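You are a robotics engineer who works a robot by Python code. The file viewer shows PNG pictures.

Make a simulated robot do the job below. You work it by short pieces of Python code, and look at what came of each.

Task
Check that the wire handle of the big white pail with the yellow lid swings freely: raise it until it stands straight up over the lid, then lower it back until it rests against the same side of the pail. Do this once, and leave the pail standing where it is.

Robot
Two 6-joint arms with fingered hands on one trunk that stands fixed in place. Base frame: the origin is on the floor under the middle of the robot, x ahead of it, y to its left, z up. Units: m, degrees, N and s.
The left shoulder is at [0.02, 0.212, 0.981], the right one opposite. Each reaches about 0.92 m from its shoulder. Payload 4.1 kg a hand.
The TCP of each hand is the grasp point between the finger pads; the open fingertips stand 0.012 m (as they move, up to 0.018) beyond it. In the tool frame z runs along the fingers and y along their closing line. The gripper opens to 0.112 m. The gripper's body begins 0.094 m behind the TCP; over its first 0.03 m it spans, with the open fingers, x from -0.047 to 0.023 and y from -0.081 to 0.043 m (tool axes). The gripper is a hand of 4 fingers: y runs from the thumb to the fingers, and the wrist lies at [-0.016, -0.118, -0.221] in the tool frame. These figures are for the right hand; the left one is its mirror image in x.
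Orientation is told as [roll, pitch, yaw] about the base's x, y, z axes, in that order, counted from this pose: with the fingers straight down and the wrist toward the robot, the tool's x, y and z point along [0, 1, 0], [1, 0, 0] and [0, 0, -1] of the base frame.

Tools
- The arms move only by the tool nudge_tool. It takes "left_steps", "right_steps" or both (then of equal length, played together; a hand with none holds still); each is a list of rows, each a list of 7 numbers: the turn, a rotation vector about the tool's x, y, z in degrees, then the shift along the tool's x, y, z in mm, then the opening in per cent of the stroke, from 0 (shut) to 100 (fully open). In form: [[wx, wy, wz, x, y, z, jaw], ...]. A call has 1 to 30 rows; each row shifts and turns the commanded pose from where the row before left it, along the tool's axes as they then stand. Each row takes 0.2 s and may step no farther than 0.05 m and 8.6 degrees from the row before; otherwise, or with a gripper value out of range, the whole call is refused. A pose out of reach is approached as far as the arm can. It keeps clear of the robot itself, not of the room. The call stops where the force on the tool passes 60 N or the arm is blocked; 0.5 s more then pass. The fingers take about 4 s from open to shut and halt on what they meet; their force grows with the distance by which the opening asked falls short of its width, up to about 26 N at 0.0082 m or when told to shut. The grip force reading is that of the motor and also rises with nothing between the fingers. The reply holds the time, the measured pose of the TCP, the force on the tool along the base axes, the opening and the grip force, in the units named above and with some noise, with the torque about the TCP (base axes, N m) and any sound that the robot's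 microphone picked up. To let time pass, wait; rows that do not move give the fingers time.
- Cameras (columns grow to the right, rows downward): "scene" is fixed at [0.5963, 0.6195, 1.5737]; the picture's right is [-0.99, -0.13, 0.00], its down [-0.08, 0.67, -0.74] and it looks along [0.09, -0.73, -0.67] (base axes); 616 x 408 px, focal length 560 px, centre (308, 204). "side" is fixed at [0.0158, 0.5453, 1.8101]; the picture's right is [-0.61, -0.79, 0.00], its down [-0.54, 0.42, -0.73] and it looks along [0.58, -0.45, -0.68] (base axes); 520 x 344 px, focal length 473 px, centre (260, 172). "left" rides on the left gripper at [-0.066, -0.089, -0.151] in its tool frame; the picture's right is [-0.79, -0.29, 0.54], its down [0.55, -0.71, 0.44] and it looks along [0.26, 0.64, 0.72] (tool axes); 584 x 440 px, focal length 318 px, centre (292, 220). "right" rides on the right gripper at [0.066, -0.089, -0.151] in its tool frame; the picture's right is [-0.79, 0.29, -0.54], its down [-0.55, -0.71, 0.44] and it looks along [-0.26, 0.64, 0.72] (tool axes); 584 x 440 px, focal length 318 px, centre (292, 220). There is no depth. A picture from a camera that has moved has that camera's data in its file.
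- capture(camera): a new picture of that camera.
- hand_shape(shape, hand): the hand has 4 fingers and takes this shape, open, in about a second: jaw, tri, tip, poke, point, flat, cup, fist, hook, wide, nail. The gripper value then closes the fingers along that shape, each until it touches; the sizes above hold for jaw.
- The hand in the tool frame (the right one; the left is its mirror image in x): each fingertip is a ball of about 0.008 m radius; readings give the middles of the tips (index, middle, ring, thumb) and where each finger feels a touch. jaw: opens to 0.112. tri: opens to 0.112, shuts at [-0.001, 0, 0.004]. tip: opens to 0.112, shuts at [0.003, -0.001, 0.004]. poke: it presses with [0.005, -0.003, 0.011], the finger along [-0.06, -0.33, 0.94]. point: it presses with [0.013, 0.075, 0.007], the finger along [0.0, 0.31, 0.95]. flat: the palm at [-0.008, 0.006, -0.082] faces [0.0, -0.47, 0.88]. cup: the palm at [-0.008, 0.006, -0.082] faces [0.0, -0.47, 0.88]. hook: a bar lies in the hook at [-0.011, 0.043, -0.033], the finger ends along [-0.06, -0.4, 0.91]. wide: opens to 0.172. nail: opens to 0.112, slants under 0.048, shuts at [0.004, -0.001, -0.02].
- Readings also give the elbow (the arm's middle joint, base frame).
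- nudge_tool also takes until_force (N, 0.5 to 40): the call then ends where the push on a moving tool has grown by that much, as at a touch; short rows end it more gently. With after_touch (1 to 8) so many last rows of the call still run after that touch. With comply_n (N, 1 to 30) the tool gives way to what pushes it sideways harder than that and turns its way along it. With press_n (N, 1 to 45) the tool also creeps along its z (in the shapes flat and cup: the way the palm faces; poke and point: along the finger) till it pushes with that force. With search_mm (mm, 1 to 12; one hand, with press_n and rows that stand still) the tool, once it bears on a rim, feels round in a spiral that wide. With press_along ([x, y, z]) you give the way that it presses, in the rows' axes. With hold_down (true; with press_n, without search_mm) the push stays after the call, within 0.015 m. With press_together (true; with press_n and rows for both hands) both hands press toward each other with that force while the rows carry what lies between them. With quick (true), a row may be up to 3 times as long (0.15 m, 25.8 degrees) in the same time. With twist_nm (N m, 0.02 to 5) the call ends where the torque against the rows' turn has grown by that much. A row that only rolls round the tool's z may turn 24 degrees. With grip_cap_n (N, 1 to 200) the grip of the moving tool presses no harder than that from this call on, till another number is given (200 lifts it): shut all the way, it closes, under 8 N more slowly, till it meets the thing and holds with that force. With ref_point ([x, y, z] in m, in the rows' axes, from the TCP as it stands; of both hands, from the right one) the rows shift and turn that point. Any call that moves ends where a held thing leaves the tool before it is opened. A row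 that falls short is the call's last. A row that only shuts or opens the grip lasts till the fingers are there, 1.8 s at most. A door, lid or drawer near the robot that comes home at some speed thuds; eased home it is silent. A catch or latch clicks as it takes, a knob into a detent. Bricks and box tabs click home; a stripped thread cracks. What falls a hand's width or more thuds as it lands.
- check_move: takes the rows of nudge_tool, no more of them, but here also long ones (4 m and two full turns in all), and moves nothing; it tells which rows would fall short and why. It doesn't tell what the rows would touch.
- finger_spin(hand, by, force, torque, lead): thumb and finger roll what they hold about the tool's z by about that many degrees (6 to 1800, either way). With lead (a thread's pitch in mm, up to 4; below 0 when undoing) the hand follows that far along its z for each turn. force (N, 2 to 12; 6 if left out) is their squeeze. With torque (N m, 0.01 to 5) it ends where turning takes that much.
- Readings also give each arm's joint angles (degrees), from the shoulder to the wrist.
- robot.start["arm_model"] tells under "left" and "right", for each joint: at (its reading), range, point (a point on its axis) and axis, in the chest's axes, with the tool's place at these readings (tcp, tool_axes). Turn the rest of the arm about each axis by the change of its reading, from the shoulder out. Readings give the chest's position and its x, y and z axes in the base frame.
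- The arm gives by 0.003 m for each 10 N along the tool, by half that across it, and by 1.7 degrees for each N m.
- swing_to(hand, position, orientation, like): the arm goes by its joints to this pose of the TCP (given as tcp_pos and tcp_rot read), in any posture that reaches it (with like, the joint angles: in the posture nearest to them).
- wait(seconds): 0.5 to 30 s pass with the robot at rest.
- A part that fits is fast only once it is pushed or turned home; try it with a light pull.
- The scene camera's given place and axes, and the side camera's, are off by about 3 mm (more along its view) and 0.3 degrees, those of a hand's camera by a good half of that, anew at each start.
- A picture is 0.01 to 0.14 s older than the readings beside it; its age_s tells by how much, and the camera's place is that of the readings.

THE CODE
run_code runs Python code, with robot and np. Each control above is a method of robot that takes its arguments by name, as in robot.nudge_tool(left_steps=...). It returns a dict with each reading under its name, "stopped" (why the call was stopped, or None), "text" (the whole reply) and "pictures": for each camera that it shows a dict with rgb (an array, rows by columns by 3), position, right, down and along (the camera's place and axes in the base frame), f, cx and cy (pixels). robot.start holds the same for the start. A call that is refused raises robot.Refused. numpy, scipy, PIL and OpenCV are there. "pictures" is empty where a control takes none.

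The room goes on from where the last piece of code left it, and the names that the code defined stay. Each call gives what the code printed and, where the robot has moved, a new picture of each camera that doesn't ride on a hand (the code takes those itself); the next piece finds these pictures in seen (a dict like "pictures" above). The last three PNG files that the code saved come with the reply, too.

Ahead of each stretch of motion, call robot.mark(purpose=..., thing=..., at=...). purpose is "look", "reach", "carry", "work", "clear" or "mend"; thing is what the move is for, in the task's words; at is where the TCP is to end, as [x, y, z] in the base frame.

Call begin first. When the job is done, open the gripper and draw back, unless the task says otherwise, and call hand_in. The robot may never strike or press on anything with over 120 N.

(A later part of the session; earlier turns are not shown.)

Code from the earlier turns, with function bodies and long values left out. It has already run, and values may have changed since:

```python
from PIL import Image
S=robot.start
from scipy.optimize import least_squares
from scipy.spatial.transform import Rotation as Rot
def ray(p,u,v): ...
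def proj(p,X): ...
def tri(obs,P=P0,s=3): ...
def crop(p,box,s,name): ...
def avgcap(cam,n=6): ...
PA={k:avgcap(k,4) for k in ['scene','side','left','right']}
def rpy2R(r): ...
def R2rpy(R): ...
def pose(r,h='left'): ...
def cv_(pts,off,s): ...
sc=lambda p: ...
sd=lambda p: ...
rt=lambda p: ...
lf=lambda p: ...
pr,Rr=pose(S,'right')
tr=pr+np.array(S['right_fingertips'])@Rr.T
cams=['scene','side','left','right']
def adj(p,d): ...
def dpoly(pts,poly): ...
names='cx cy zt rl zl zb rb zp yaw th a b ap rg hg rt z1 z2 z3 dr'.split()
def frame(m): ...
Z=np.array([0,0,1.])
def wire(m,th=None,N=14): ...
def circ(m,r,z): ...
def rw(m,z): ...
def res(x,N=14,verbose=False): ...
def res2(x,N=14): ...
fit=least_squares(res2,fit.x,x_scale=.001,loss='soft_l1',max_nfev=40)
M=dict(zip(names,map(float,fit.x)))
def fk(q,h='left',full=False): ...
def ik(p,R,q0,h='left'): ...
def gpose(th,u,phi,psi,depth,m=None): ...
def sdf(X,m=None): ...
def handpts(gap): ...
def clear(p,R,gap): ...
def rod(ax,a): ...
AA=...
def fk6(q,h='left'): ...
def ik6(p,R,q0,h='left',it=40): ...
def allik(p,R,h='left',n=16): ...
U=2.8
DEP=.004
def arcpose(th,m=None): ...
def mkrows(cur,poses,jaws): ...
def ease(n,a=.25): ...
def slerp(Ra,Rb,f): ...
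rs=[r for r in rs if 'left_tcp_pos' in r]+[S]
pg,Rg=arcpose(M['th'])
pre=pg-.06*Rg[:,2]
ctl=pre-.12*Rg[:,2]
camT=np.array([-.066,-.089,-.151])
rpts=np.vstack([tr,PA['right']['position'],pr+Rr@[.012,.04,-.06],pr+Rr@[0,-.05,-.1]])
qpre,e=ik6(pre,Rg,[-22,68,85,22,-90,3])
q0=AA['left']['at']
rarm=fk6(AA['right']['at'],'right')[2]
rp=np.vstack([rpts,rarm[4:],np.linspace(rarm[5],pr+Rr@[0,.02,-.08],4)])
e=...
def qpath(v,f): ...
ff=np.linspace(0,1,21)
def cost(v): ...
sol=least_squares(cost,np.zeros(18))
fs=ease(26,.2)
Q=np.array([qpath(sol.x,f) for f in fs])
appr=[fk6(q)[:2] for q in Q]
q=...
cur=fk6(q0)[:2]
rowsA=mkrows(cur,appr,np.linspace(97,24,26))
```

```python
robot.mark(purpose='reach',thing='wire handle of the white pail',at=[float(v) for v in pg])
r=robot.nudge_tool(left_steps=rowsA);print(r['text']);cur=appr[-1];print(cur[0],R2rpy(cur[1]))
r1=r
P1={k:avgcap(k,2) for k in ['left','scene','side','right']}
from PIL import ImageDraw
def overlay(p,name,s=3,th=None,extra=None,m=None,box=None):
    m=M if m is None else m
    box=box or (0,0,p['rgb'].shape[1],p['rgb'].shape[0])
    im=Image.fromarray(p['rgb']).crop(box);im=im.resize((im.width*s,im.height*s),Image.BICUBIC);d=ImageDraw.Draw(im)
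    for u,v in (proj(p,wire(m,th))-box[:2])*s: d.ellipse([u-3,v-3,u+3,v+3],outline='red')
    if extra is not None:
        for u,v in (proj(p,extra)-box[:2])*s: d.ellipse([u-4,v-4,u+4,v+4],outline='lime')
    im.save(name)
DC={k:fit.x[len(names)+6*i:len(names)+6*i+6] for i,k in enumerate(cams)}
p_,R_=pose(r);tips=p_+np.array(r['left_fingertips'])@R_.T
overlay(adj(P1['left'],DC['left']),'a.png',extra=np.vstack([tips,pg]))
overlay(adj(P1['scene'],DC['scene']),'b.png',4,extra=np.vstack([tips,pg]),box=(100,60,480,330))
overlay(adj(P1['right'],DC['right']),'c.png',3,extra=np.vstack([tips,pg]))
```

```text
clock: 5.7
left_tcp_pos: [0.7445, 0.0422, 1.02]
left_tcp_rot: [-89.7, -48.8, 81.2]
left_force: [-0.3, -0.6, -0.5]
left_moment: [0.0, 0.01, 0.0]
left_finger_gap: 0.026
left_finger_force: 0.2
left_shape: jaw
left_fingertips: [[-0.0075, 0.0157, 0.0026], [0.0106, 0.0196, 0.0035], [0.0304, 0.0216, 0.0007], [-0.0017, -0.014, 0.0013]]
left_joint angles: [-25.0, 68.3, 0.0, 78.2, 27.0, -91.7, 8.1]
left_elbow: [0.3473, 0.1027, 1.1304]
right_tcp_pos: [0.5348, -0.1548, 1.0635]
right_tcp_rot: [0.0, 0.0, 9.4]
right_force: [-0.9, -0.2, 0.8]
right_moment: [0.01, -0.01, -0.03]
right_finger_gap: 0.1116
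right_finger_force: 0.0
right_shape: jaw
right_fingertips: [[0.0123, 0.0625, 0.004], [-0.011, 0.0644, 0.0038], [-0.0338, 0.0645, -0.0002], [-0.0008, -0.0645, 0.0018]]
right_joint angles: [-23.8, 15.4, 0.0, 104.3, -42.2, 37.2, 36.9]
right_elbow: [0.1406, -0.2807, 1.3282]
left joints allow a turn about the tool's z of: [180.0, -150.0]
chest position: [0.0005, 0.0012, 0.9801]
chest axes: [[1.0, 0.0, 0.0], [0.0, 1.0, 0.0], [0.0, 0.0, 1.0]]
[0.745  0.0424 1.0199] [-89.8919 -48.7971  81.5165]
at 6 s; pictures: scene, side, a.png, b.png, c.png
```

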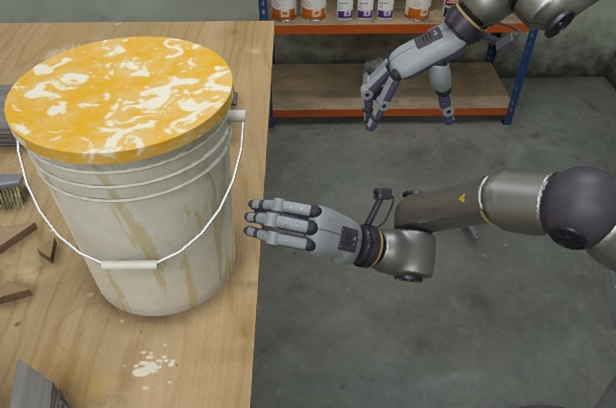

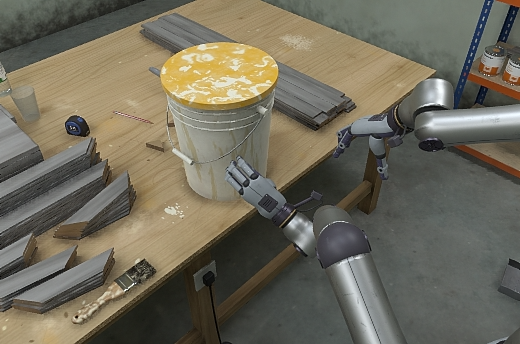

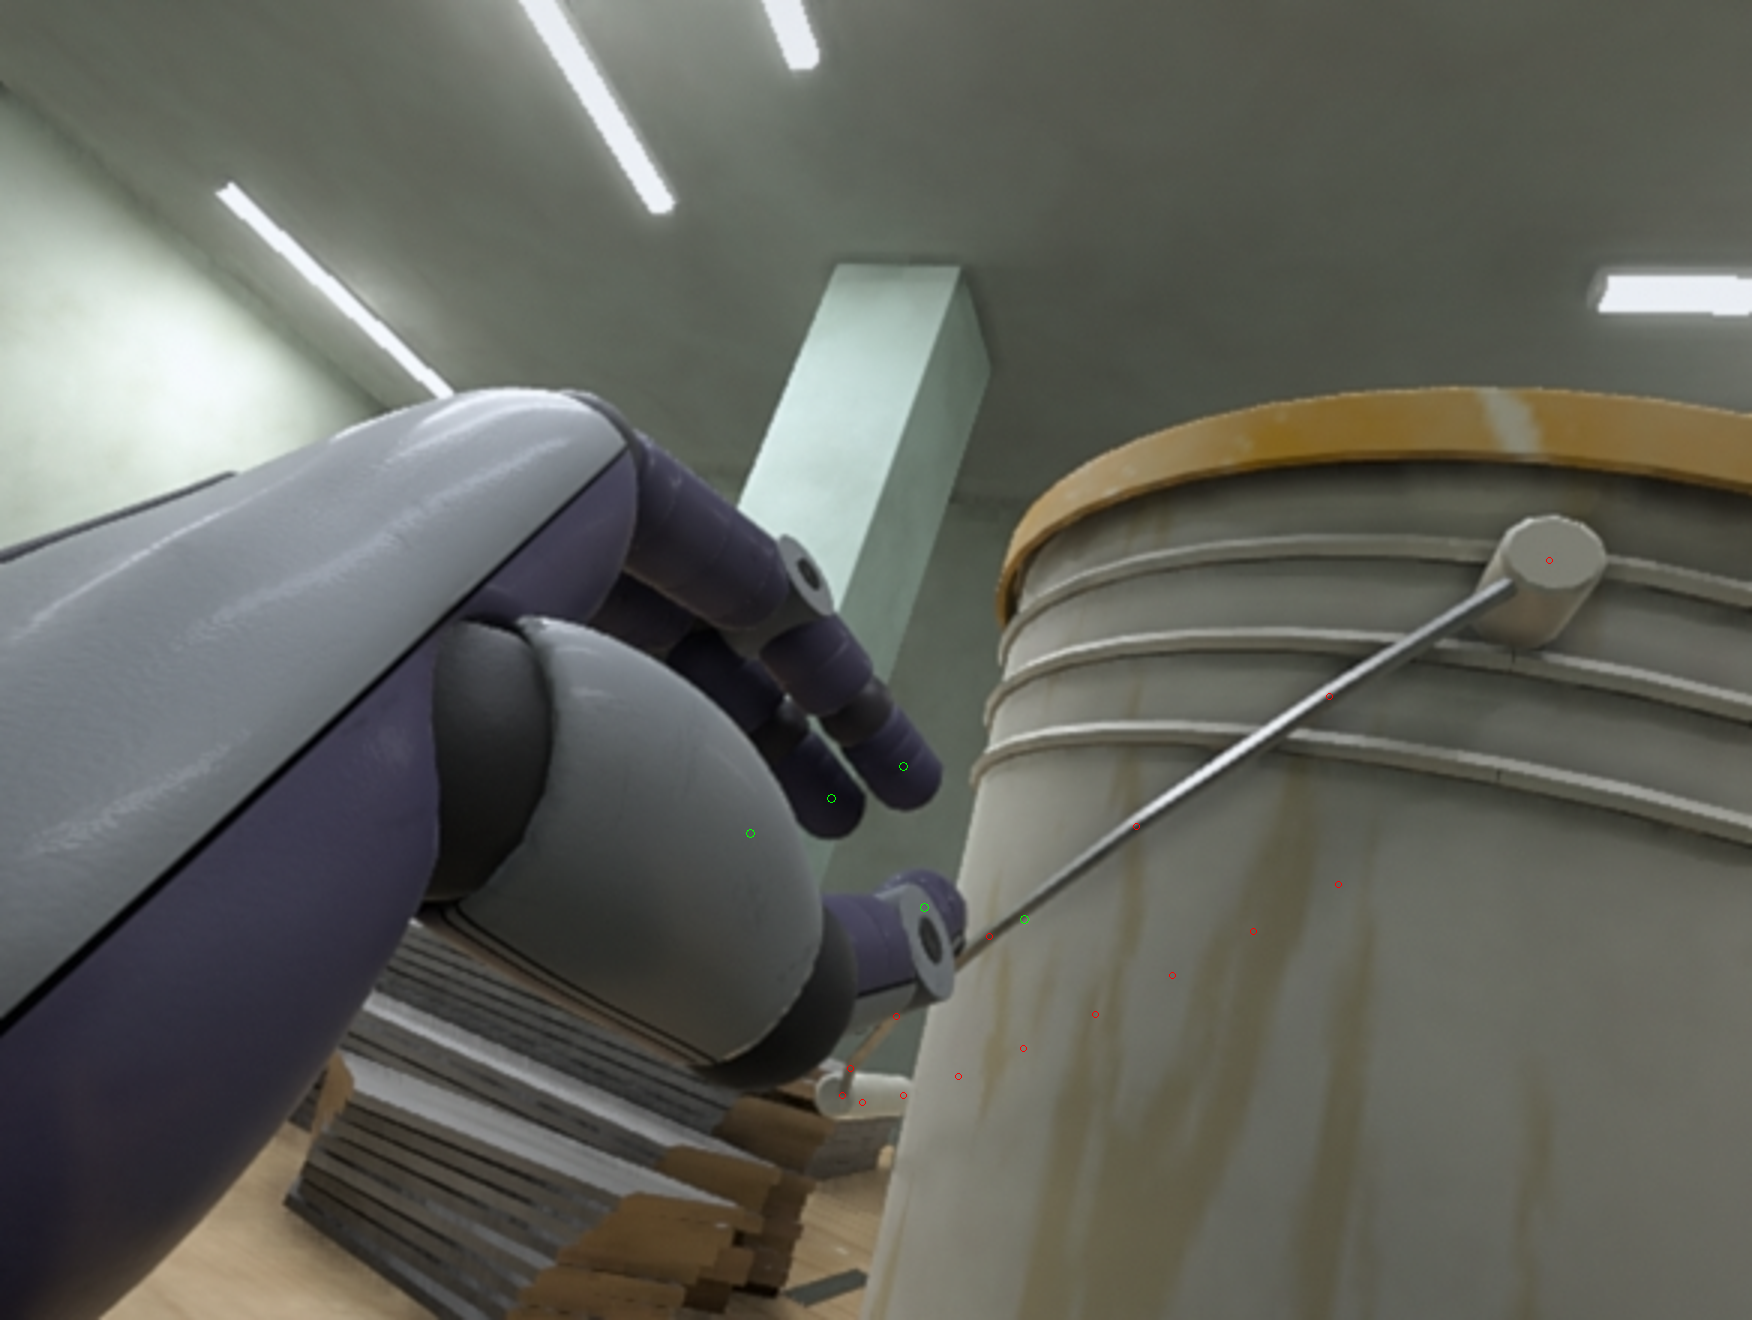

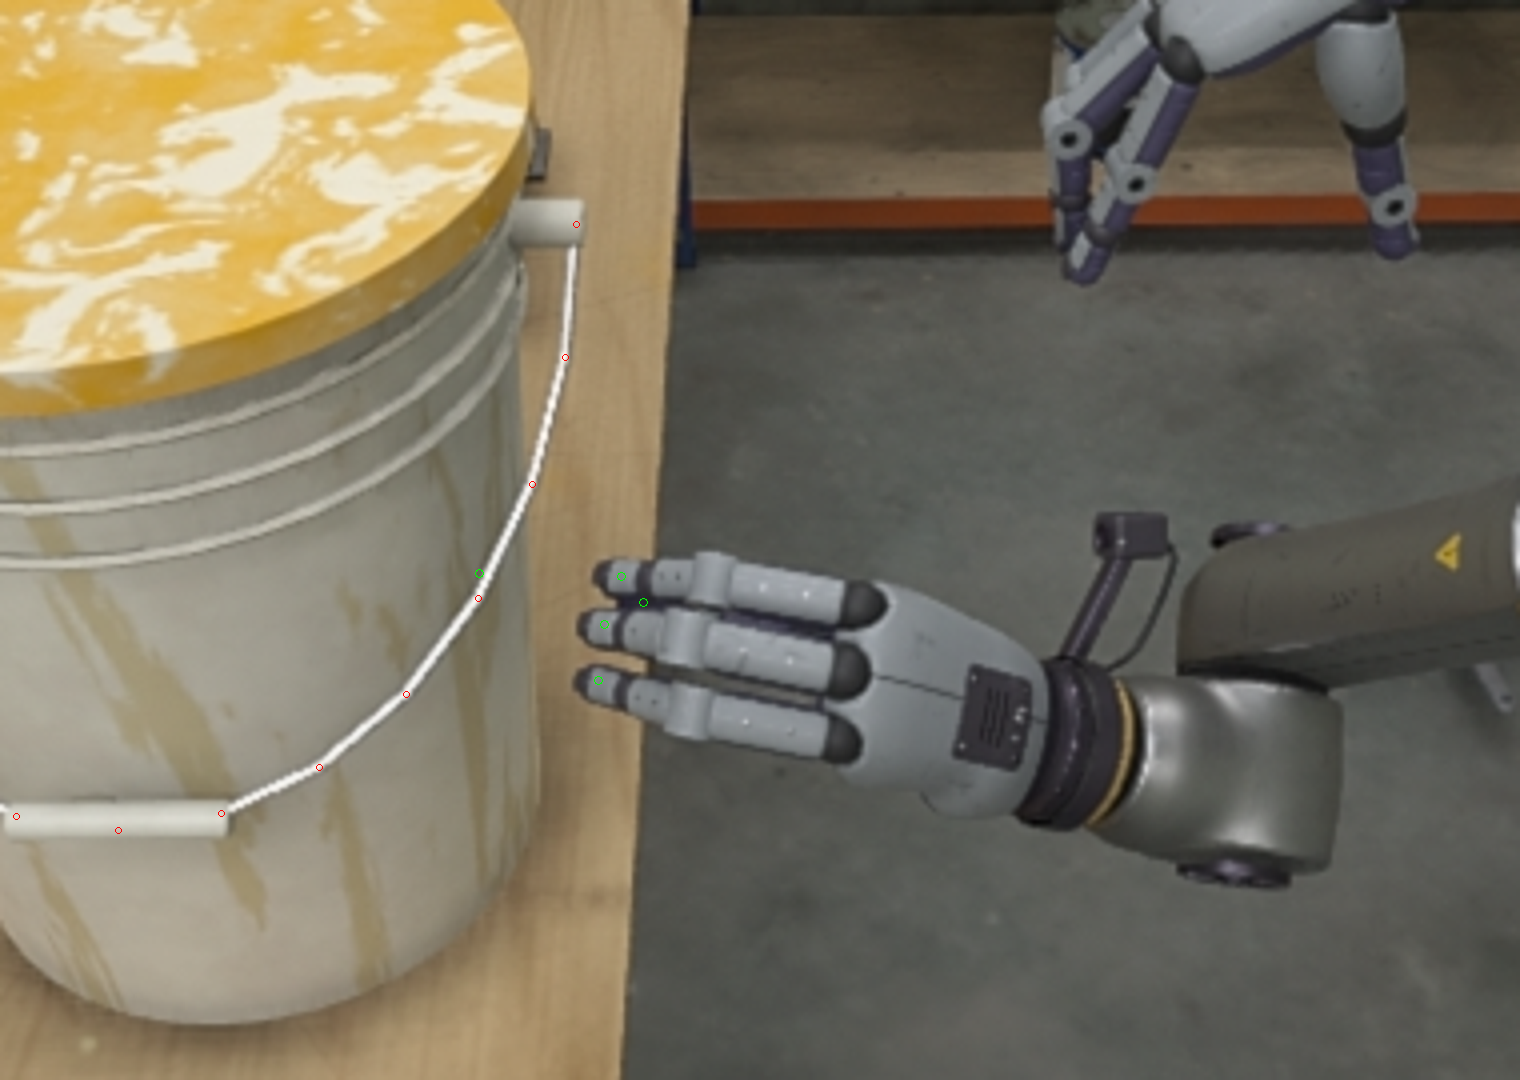

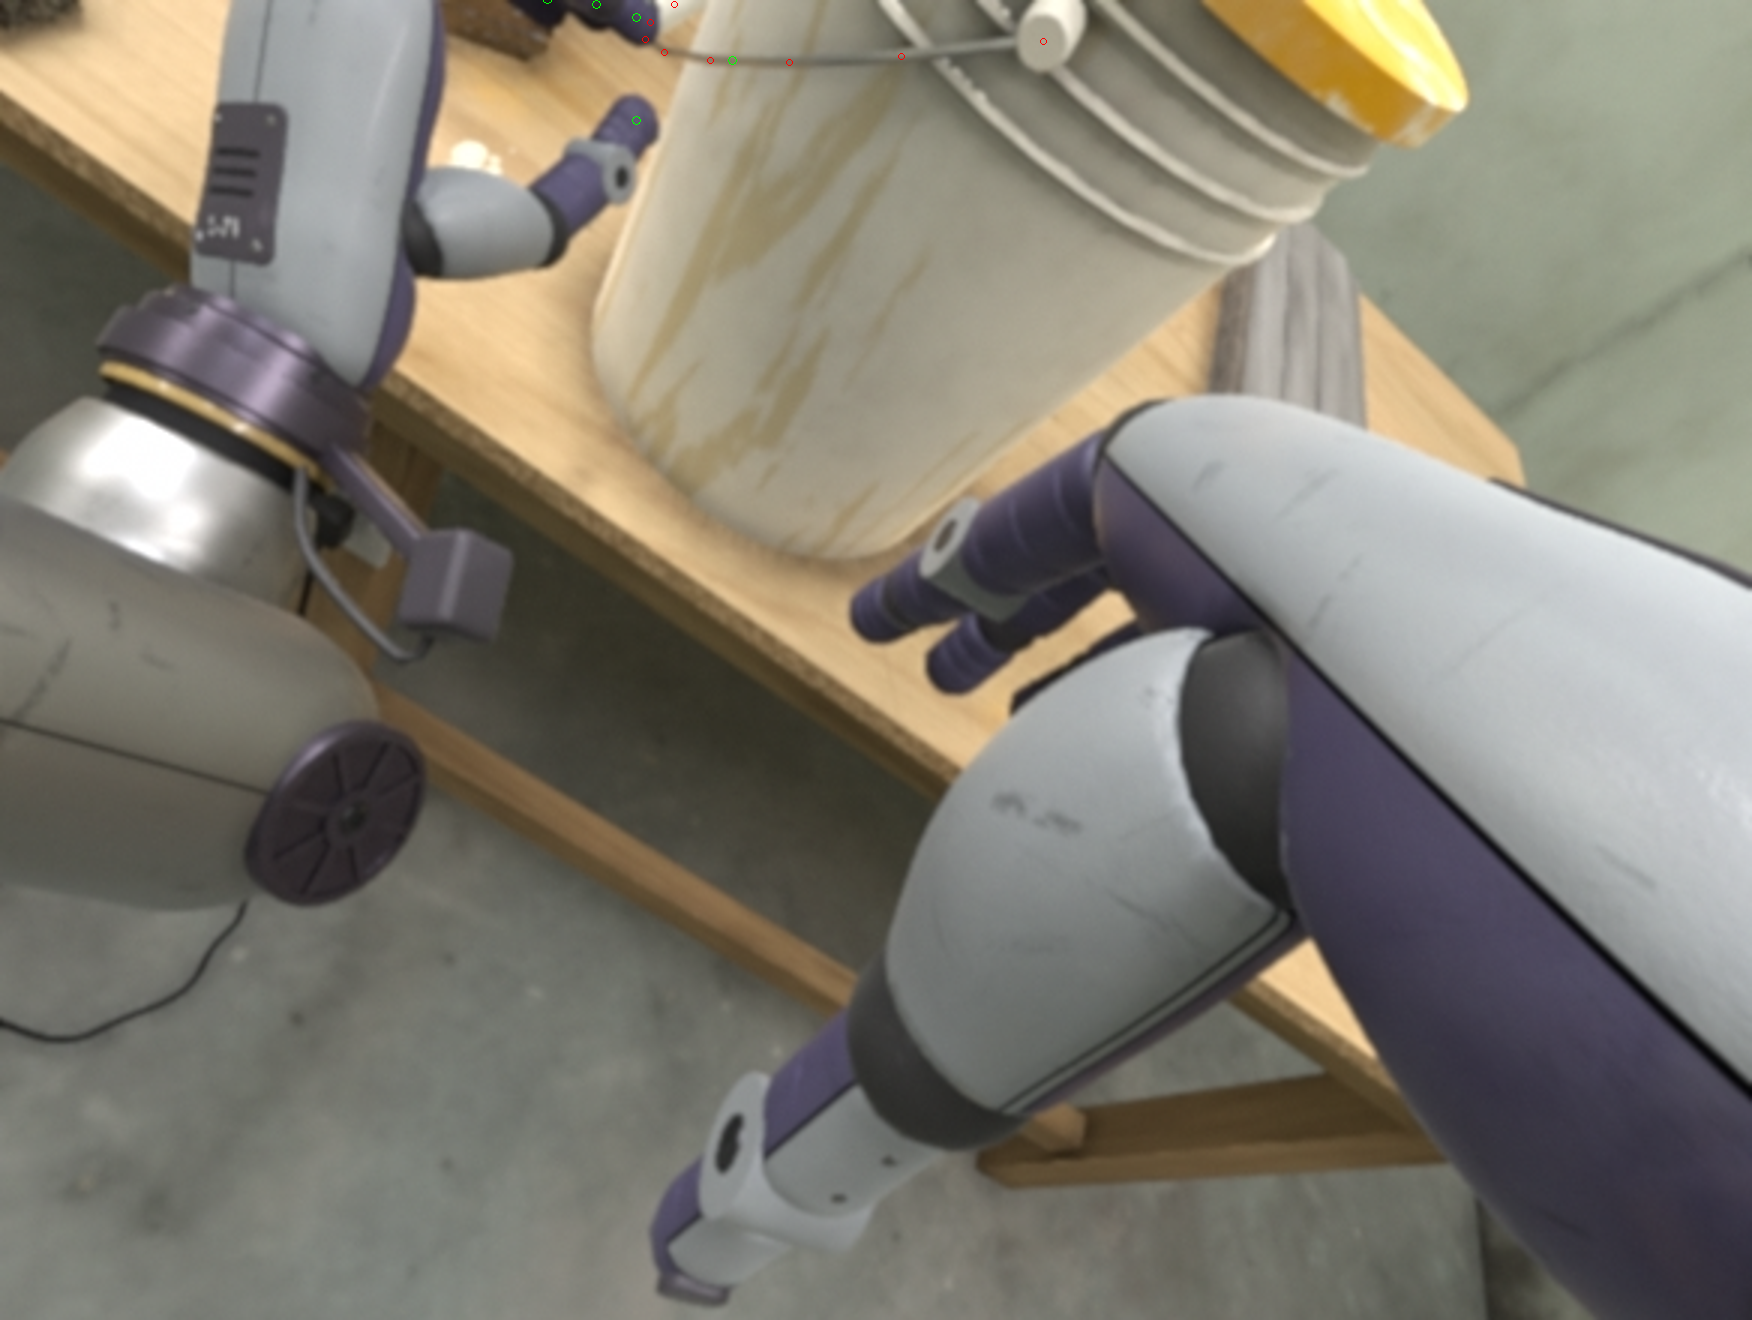

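```python
t3=lambda p:np.array(p,float)/3
w1=t3([(1500,592),(1420,640),(1328,694),(1230,758),(1136,823),(1060,880),(990,935),(880,1032),(851,1068)])
lt1=t3([(1040,497),(1150,432),(1300,398),(1450,387),(1600,393),(1740,412)])
lb1=t3([(1150,488),(1300,458),(1450,451),(1600,461),(1740,484)])
s1=t3([(965,840),(925,1040),(862,1310)])
tips1=tips.copy()
tipobs2=[('scene',tips1[0],cv_((615,576),(100,60),4)),('scene',tips1[1],cv_((599,626),(100,60),4)),('scene',tips1[2],cv_((595,682),(100,60),4)),('right',tips1[3],t3((633,119))),('right',tips1[0],t3((637,21)))]
def res3(x):
    n=len(names);m=dict(zip(names,x));Pc={k:adj(PA[k],x[n+6*i:n+6*i+6]) for i,k in enumerate(cams)}
    p=adj(adj(P1['left'],x[n+12:n+18]),x[-6:]);C,ax,ay=frame(m);rad=ay*np.cos(m['th'])+Z*np.sin(m['th'])
    from scipy.spatial import ConvexHull
    pts=proj(p,np.vstack([circ(m,rw(m,.9),.9)[:-1],circ(m,m['rt'],m['zl'])[:-1]]));h=ConvexHull(pts).vertices
    pl_=adj(P1['left'],x[n+12:n+18])
    ex=[dpoly(w1,proj(p,wire(m)))/.4,dpoly(lt1,proj(p,circ(m,m['rl'],m['zt'])))/.7,dpoly(lb1,proj(p,circ(m,m['rl'],m['zl'])))/.7,dpoly(s1,pts[np.r_[h,h[0]]])/1,(proj(p,C-ax*m['ap'])[0]-t3((1555,553)))/.5,(proj(p,C+rad*m['rg']-ax*m['hg'])[0]-t3((836,1096)))/.7,
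        (proj(pl_,tips1[[0,1,3]])-t3([(903,772),(830,803),(924,910)])).ravel()/1,
        *[(proj(Pc[k],X)[0]-uv)/.7 for k,X,uv in tipobs2],x[-6:]/np.array([.0004]*3+[.002]*3)]
    return np.concatenate([res2(x[:-6])]+ex)
fit3=least_squares(res3,np.r_[fit.x,np.zeros(6)],x_scale=.001,loss='soft_l1',max_nfev=30)
M3=dict(zip(names,map(float,fit3.x)));print({k:round(v,4) for k,v in M3.items()});print(np.round(res3(fit3.x)[-50:],1))
print(wire(M3)[:5]-wire(M)[:5]);print(wire(M3,np.pi/2)[:5]-wire(M,np.pi/2)[:5])
print(np.sqrt(np.diag(np.linalg.inv(fit3.jac.T@fit3.jac)))[:len(names)])
```

```text
{'cx': 0.9451, 'cy': -0.0368, 'zt': 1.1631, 'rl': 0.1541, 'zl': 1.1456, 'zb': 0.8, 'rb': 0.125, 'zp': 1.1122, 'yaw': 0.142, 'th': -0.7894, 'a': 0.1668, 'b': 0.2195, 'ap': 0.1688, 'rg': 0.2158, 'hg': 0.0393, 'rt': 0.1429, 'z1': 1.1259, 'z2': 1.1008, 'z3': 1.0754, 'dr': 0.0036}
[-0.6 -1.6 -0.8  1.1  2.4  1.2  0.9 -1.   0.1 -1.  -0.2 -1.2 -0.6 -0.3
  0.  -0.2  2.6  1.1  0.4  0.5  1.  -1.5  0.4  0.1 -0.6  0.3 -0.1 -0.3
 -0.  -0.8  0.4 -0.5 -0.2  0.3  1.3  0.6  1.2  0.   0.5  0.1  1.9  1.1
 -0.1 -1.  -0.2  0.1 -0.2 -0.1 -0.3 -0.4]
[[-0.0011 -0.0002  0.001 ]
 [-0.0011 -0.0003  0.001 ]
 [-0.0011 -0.0003  0.0011]
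 [-0.0012 -0.0004  0.0012]
 [-0.0013 -0.0004  0.0012]]
[[-0.0011 -0.0002  0.001 ]
 [-0.0011 -0.0002  0.0009]
 [-0.0011 -0.0002  0.0008]
 [-0.0011 -0.0002  0.0007]
 [-0.0012 -0.0002  0.0007]]
[0.0008 0.0006 0.0005 0.0004 0.0005 0.001  0.0004 0.0005 0.0024 0.0019
 0.0004 0.0006 0.0007 0.0007 0.0006 0.0009 0.0008 0.0008 0.0008 0.001 ]
at 6 s; pictures: none, as the robot has not moved
```

```python
M=M3;DC={k:fit3.x[len(names)+6*i:len(names)+6*i+6] for i,k in enumerate(cams)}
TH0=M['th']+.006
pg,Rg=arcpose(TH0)
ps_=[(cur[0]+(pg-cur[0])*f,slerp(cur[1],Rg,f)) for f in ease(7,.35)]
robot.mark(purpose='reach',thing='wire handle of the white pail',at=[float(v) for v in pg])
r=robot.nudge_tool(left_steps=mkrows(cur,ps_,24));cur=ps_[-1]
def show(r): print('\n'.join(l for l in r['text'].split('\n') if not l.startswith(('right','chest'))),'\nstopped',r['stopped'],'cmd',cur[0])
def look(r,th=None,sbox=(0,0,400,330)):
    Pn={k:avgcap(k,1) for k in ['left','scene','right','side']}
    p_,R_=pose(r);tips=p_+np.array(r['left_fingertips'])@R_.T
    overlay(adj(Pn['left'],DC['left']),'a.png',4,th,extra=tips,box=(200,80,584,400))
    overlay(adj(Pn['scene'],DC['scene']),'b.png',3,th,extra=tips,box=sbox)
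    return Pn,tips
show(r);Pn,tips=look(r)
overlay(adj(Pn['right'],DC['right']),'c.png',5,extra=tips,box=(120,0,400,140))
```

```text
clock: 7.6
left_tcp_pos: [0.8035, 0.0328, 1.0209]
left_tcp_rot: [-90.2, -49.0, 81.8]
left_force: [0.0, 1.0, -0.5]
left_moment: [-0.01, -0.04, -0.03]
left_finger_gap: 0.0266
left_finger_force: 0.0
left_shape: jaw
left_fingertips: [[-0.0074, 0.0206, 0.0058], [0.0111, 0.0213, 0.0041], [0.0304, 0.0216, 0.0007], [0.0002, -0.022, 0.003]]
left_joint angles: [-23.2, 75.6, 0.0, 57.7, 25.8, -79.8, 3.2]
left_elbow: [0.3592, 0.0962, 1.0858]
left joints allow a turn about the tool's z of: [360.0, -150.0] 
stopped None cmd [0.8031 0.0338 1.0215]
at 8 s; pictures: scene, side, a.png, b.png, c.png
```

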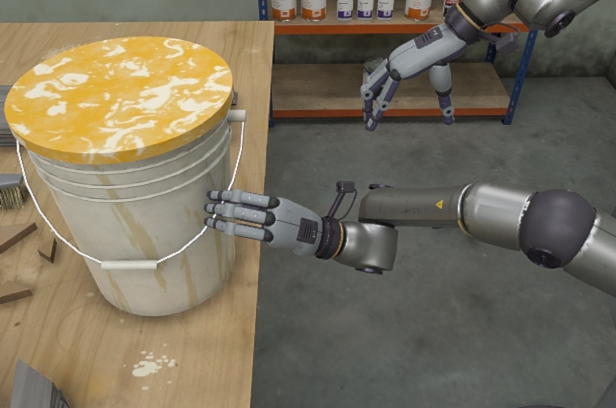

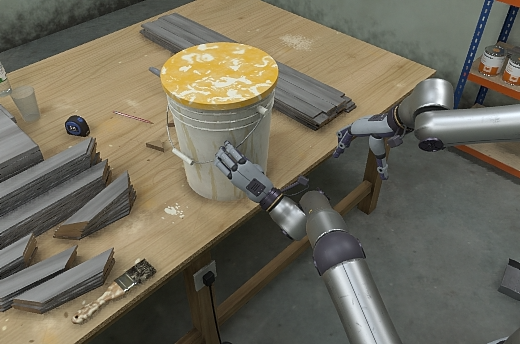

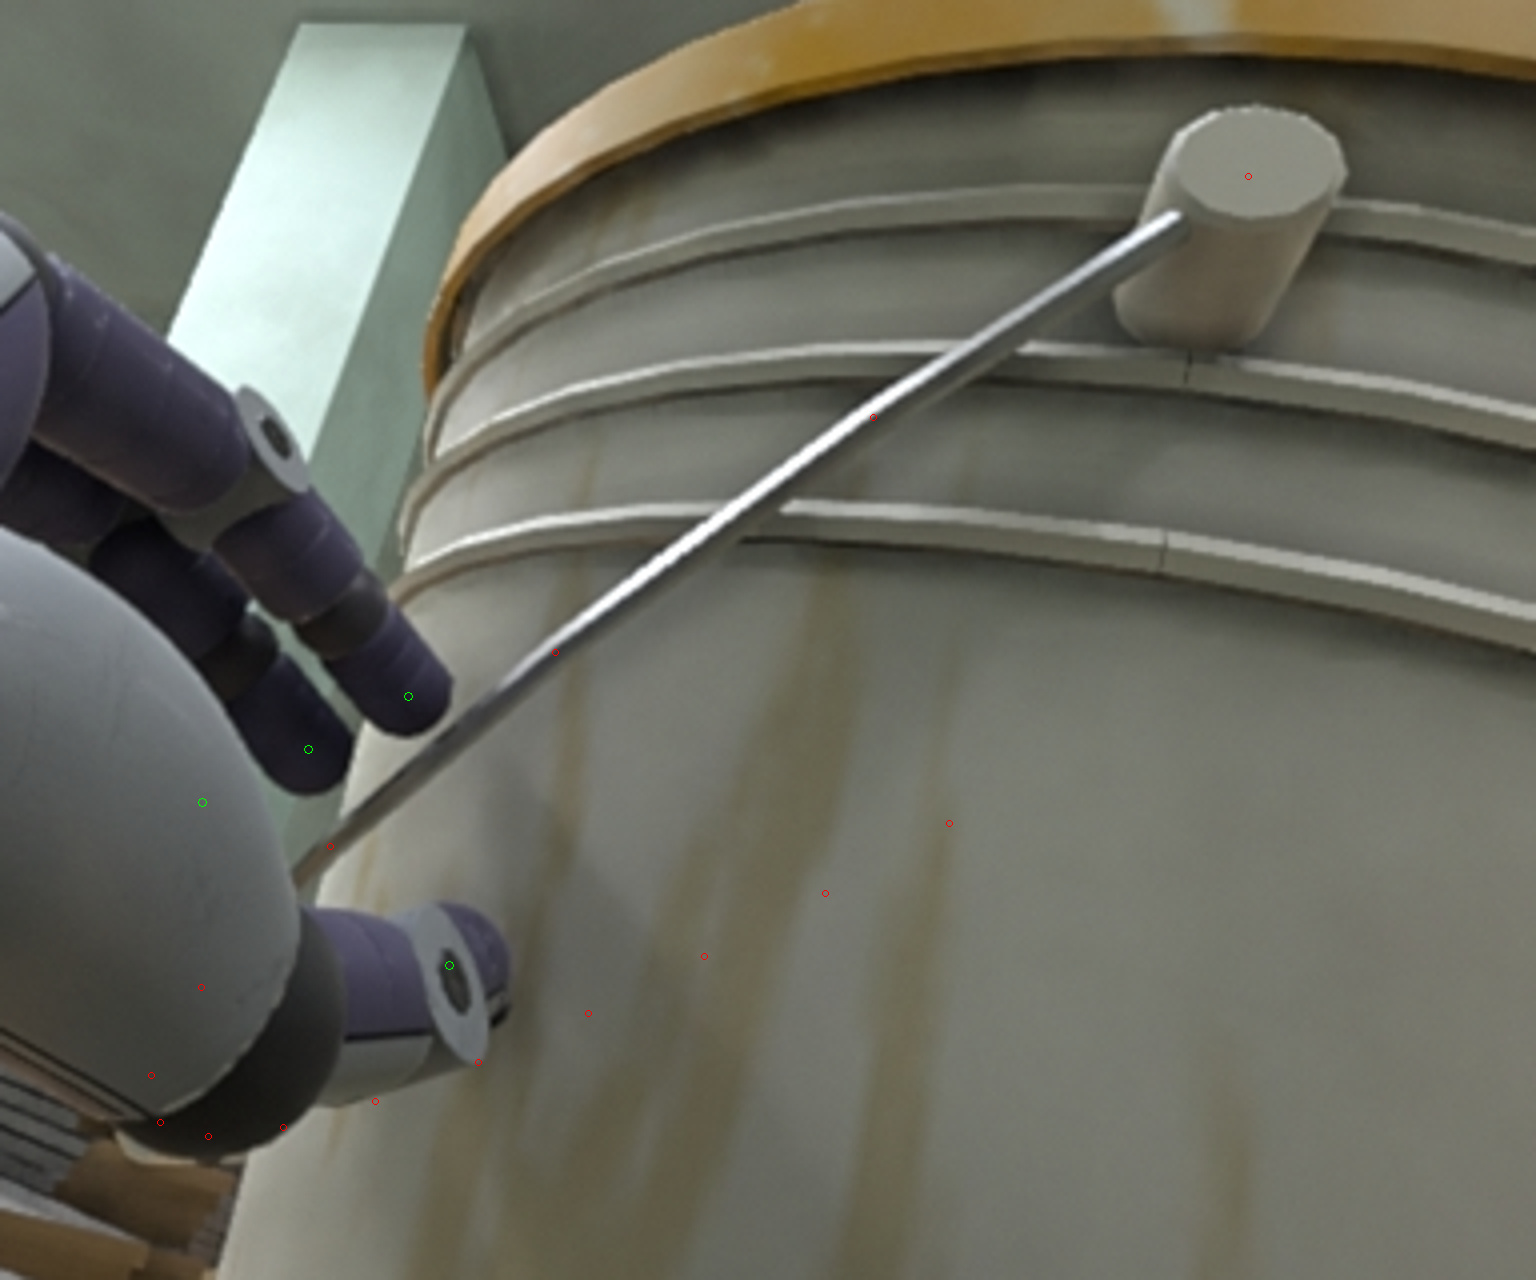

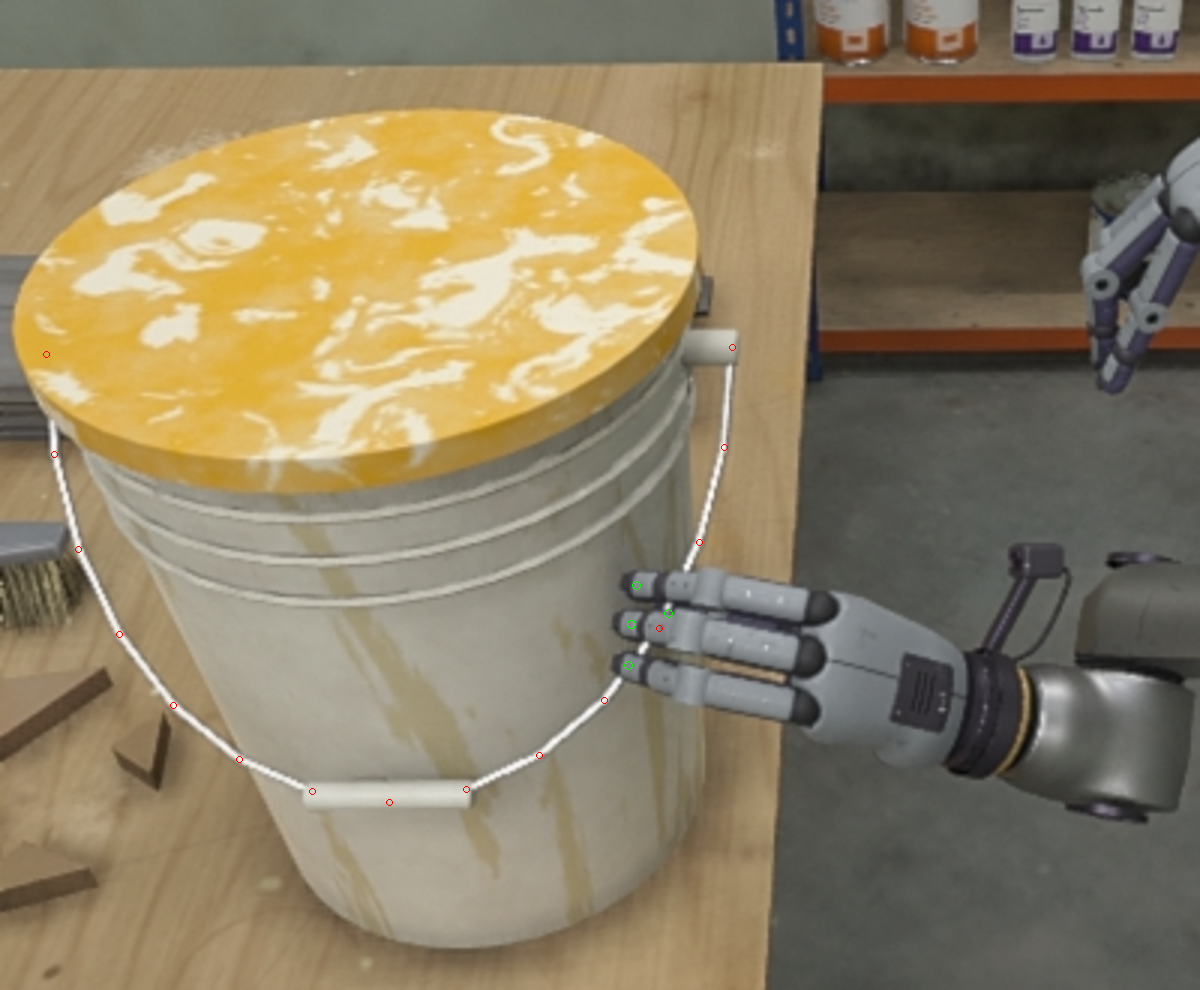

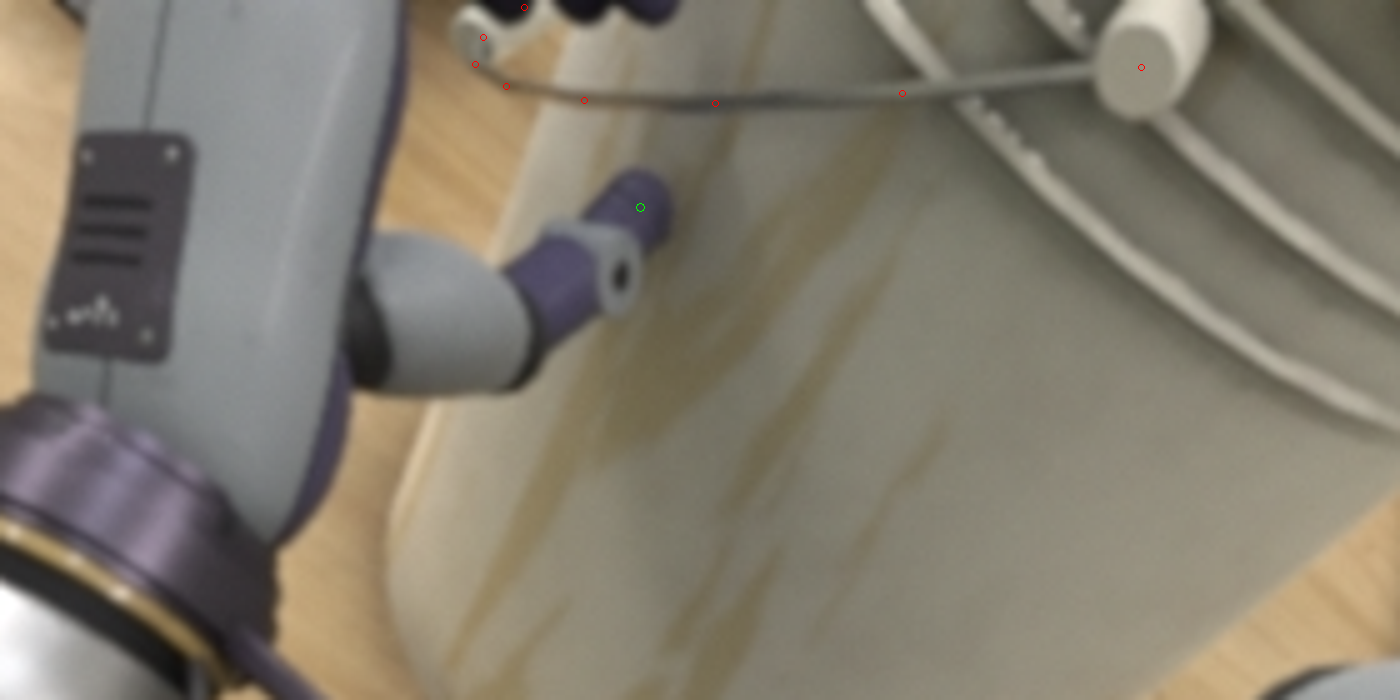

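```python
r=robot.nudge_tool(left_steps=[[0,0,0,0,0,0,0]],grip_cap_n=5)
show(r);Pn,tips=look(r)
overlay(adj(Pn['right'],DC['right']),'c.png',5,extra=tips,box=(120,0,400,140))
```

```text
clock: 9.1
left_tcp_pos: [0.8043, 0.0341, 1.021]
left_tcp_rot: [-90.3, -48.9, 81.9]
left_force: [1.8, 0.3, 1.6]
left_mean force: [0.08, 0.26, 0.38]
left_moment: [0.03, -0.03, 0.02]
left_finger_gap: 0.0001
left_finger_force: 5.0
left_shape: jaw
left_fingertips: [[-0.0063, 0.005, 0.0048], [0.0109, 0.0074, 0.0045], [0.0291, 0.0058, 0.0013], [-0.0006, -0.0075, 0.0052]]
left_touch: [[-0.0051, 0.0, -0.0006], [0.0127, 0.0013, 0.0007], [0.0272, 0.0023, 0.005], [-0.0018, -0.0024, 0.0002]]
left_joint angles: [-23.2, 75.6, 0.0, 57.8, 25.8, -79.8, 3.2]
left_elbow: [0.3608, 0.0958, 1.0867]
left joints allow a turn about the tool's z of: [360.0, -150.0] 
stopped None cmd [0.8031 0.0338 1.0215]
at 9 s; pictures: scene, side, a.png, b.png, c.png
```

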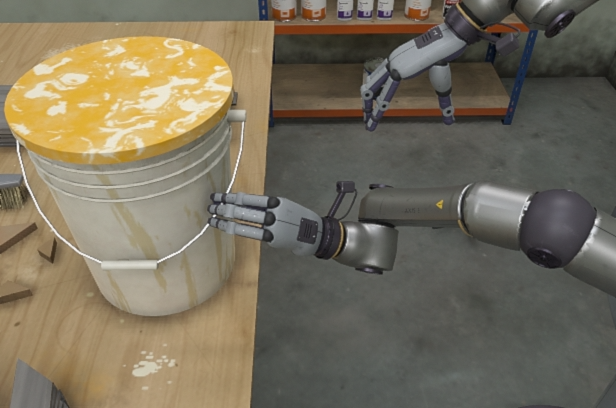

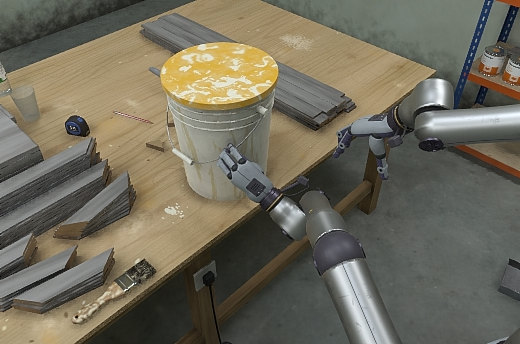

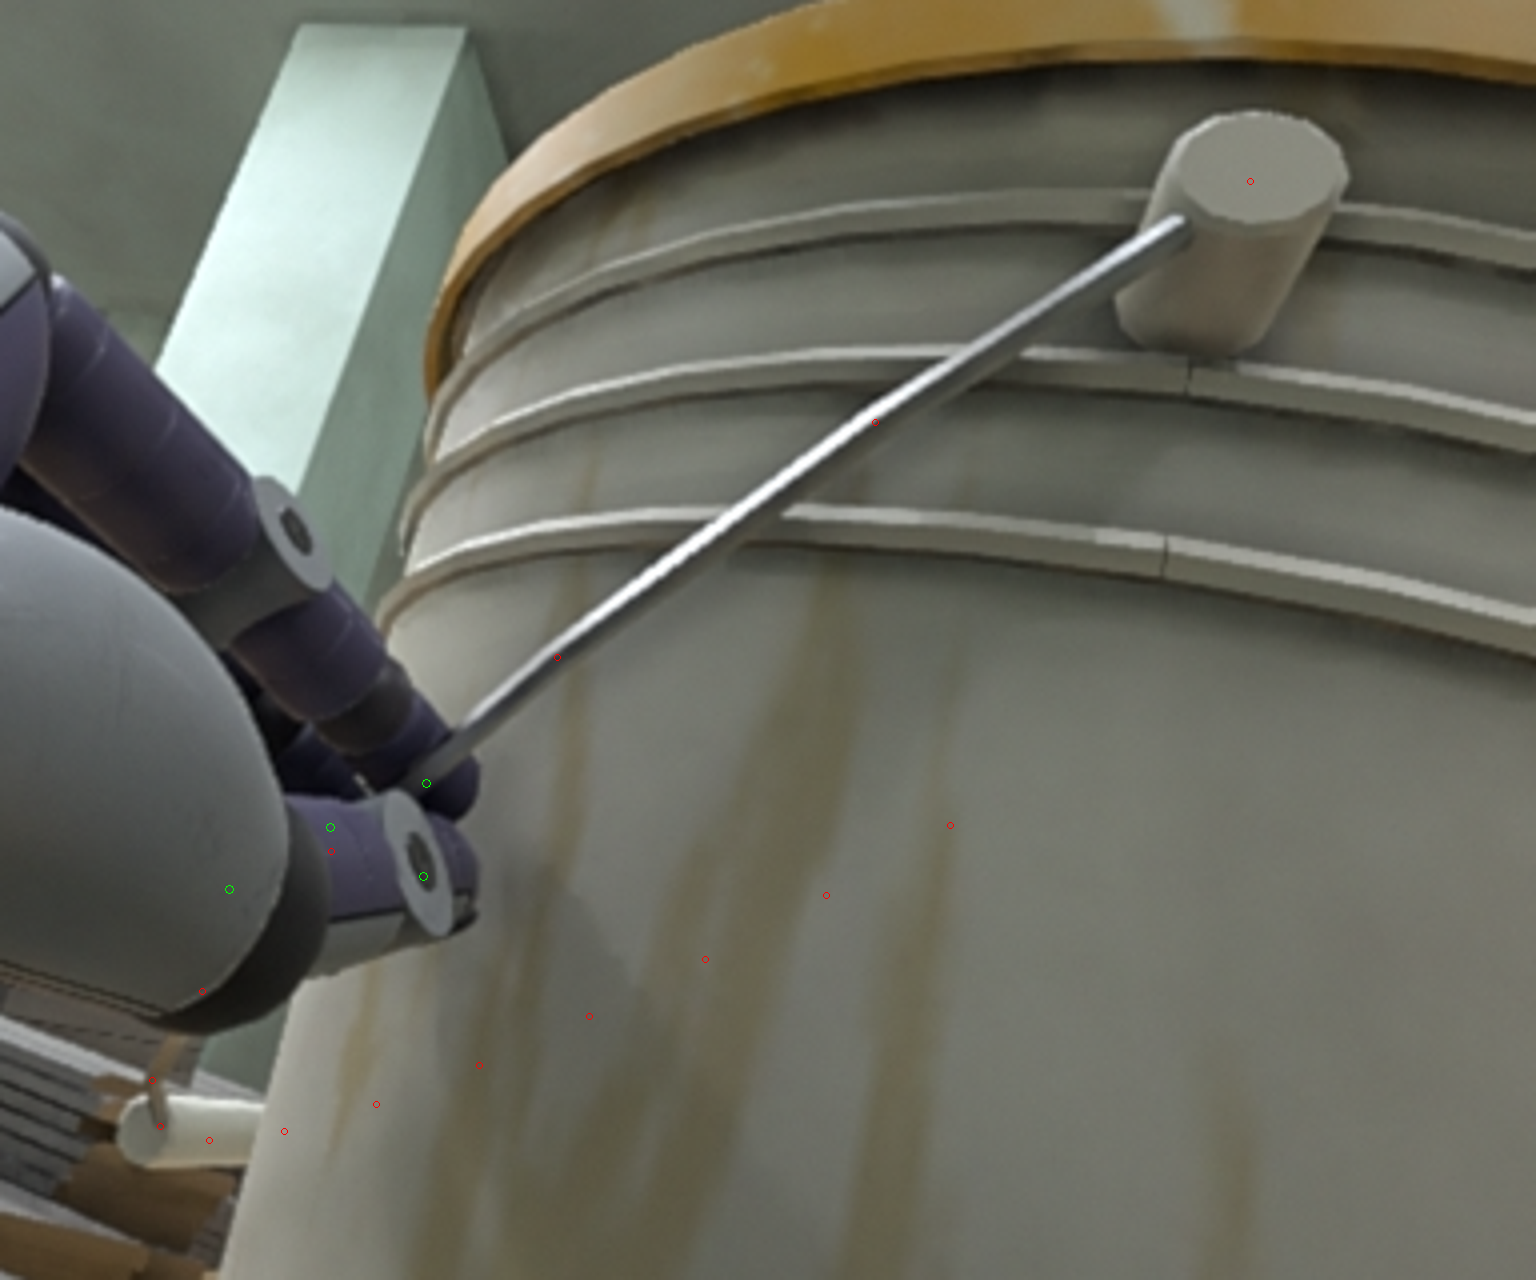

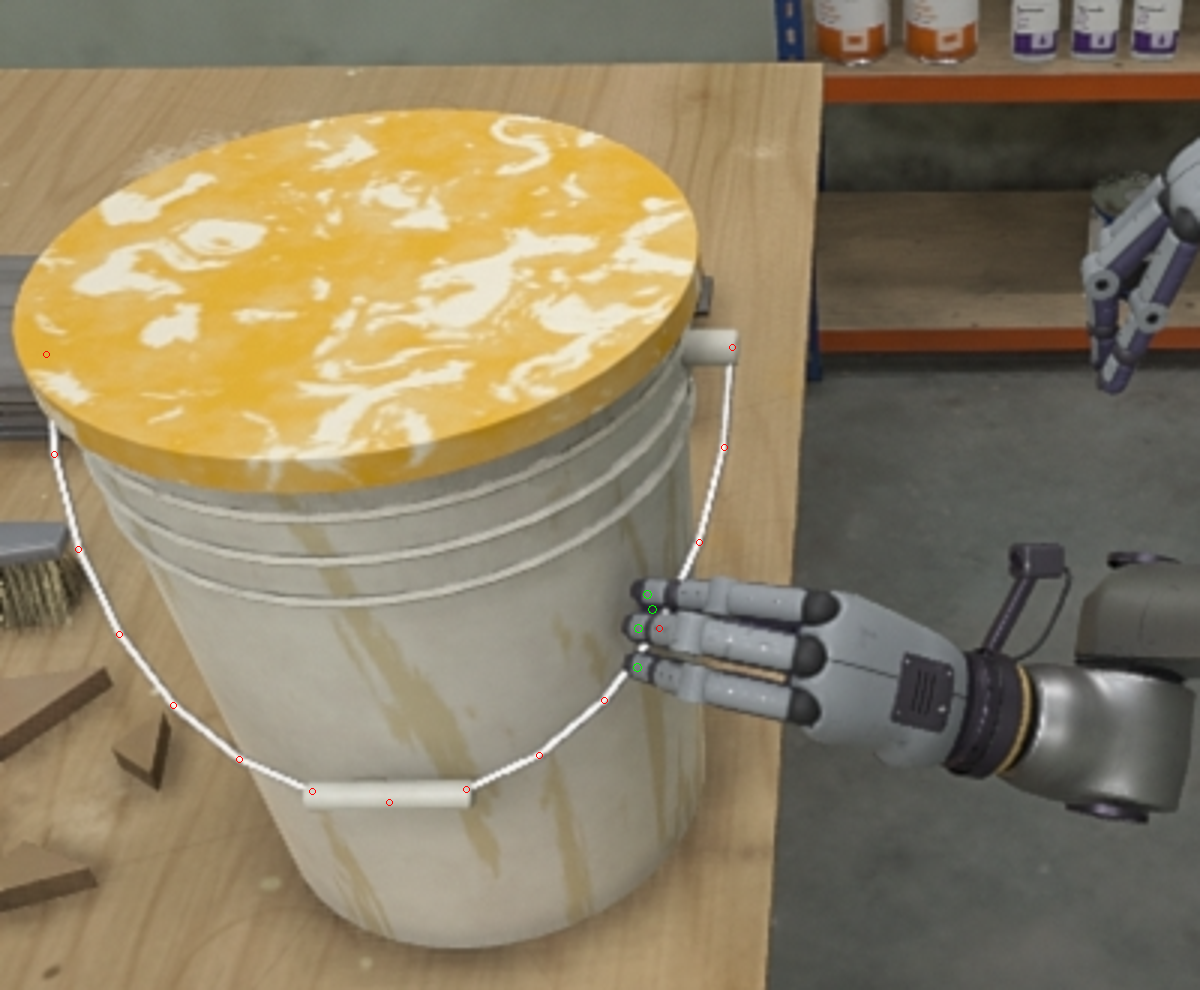

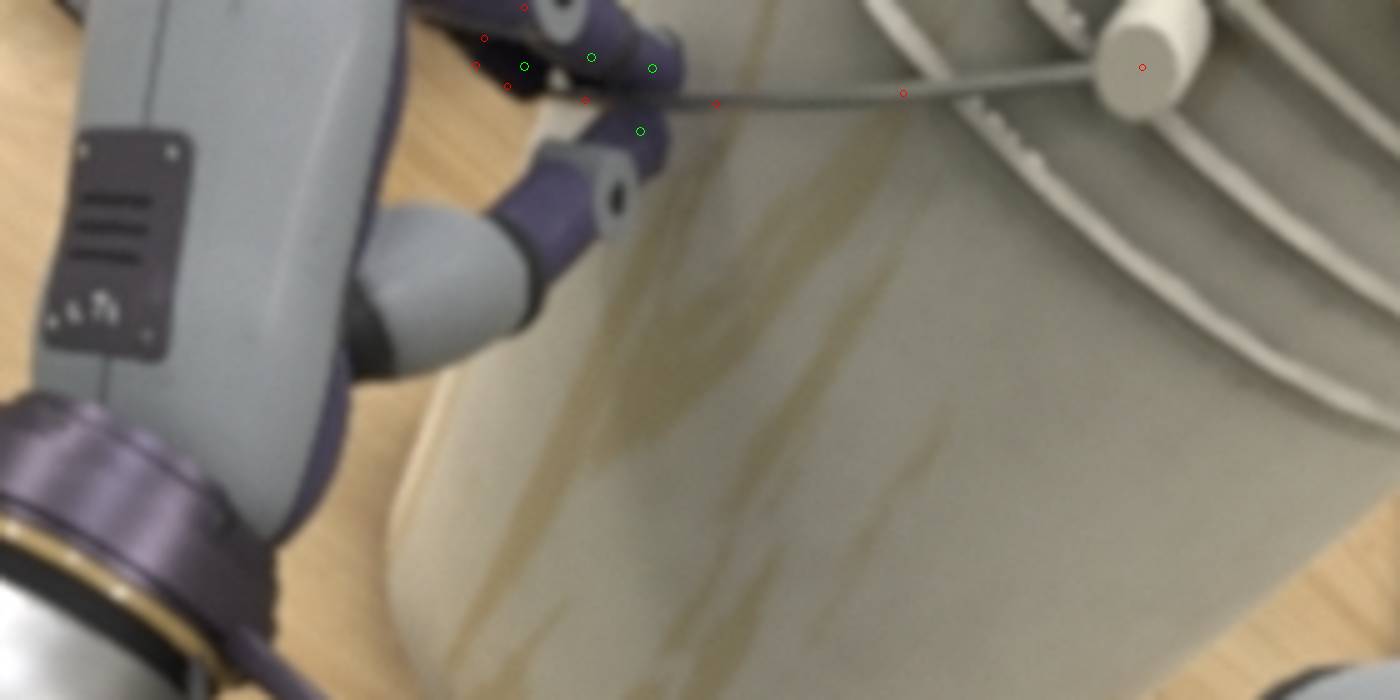

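```python
TOP=np.radians(90.5)
robot.mark(purpose='work',thing='wire handle of the white pail',at=[float(v) for v in arcpose(TOP)[0]])
T1=np.radians(8)
ps_=[arcpose(TH0+(T1-TH0)*f) for f in ease(14,.2)]
r=robot.nudge_tool(left_steps=mkrows(cur,ps_,0),until_force=12);cur=ps_[-1]
show(r);Pn,tips=look(r,T1)
overlay(adj(Pn['side'],DC['side']),'c.png',5,T1,extra=tips,box=(100,0,340,220))
```

```text
clock: 14.5
left_tcp_pos: [0.7982, 0.0708, 1.1295]
left_tcp_rot: [133.8, -82.0, -133.6]
left_force: [0.4, -2.1, -0.9]
left_moment: [0.02, 0.0, 0.0]
left_finger_gap: 0.0001
left_finger_force: 4.8
left_shape: jaw
left_fingertips: [[-0.0062, 0.0028, 0.0043], [0.0115, 0.0044, 0.0033], [0.0283, 0.0034, -0.0003], [0.0004, -0.0092, 0.0024]]
left_touch: [-, [0.0118, -0.0019, 0.001], -, [-0.0015, -0.0031, 0.0003]]
left_joint angles: [-17.1, 62.4, 0.0, 71.8, -3.4, -81.9, -30.2]
left_elbow: [0.3508, 0.1642, 1.1497]
left joints allow a turn about the tool's z of: [130.0, -210.0] 
stopped None cmd [0.798  0.0702 1.1305]
at 15 s; pictures: scene, side, a.png, b.png, c.png
```

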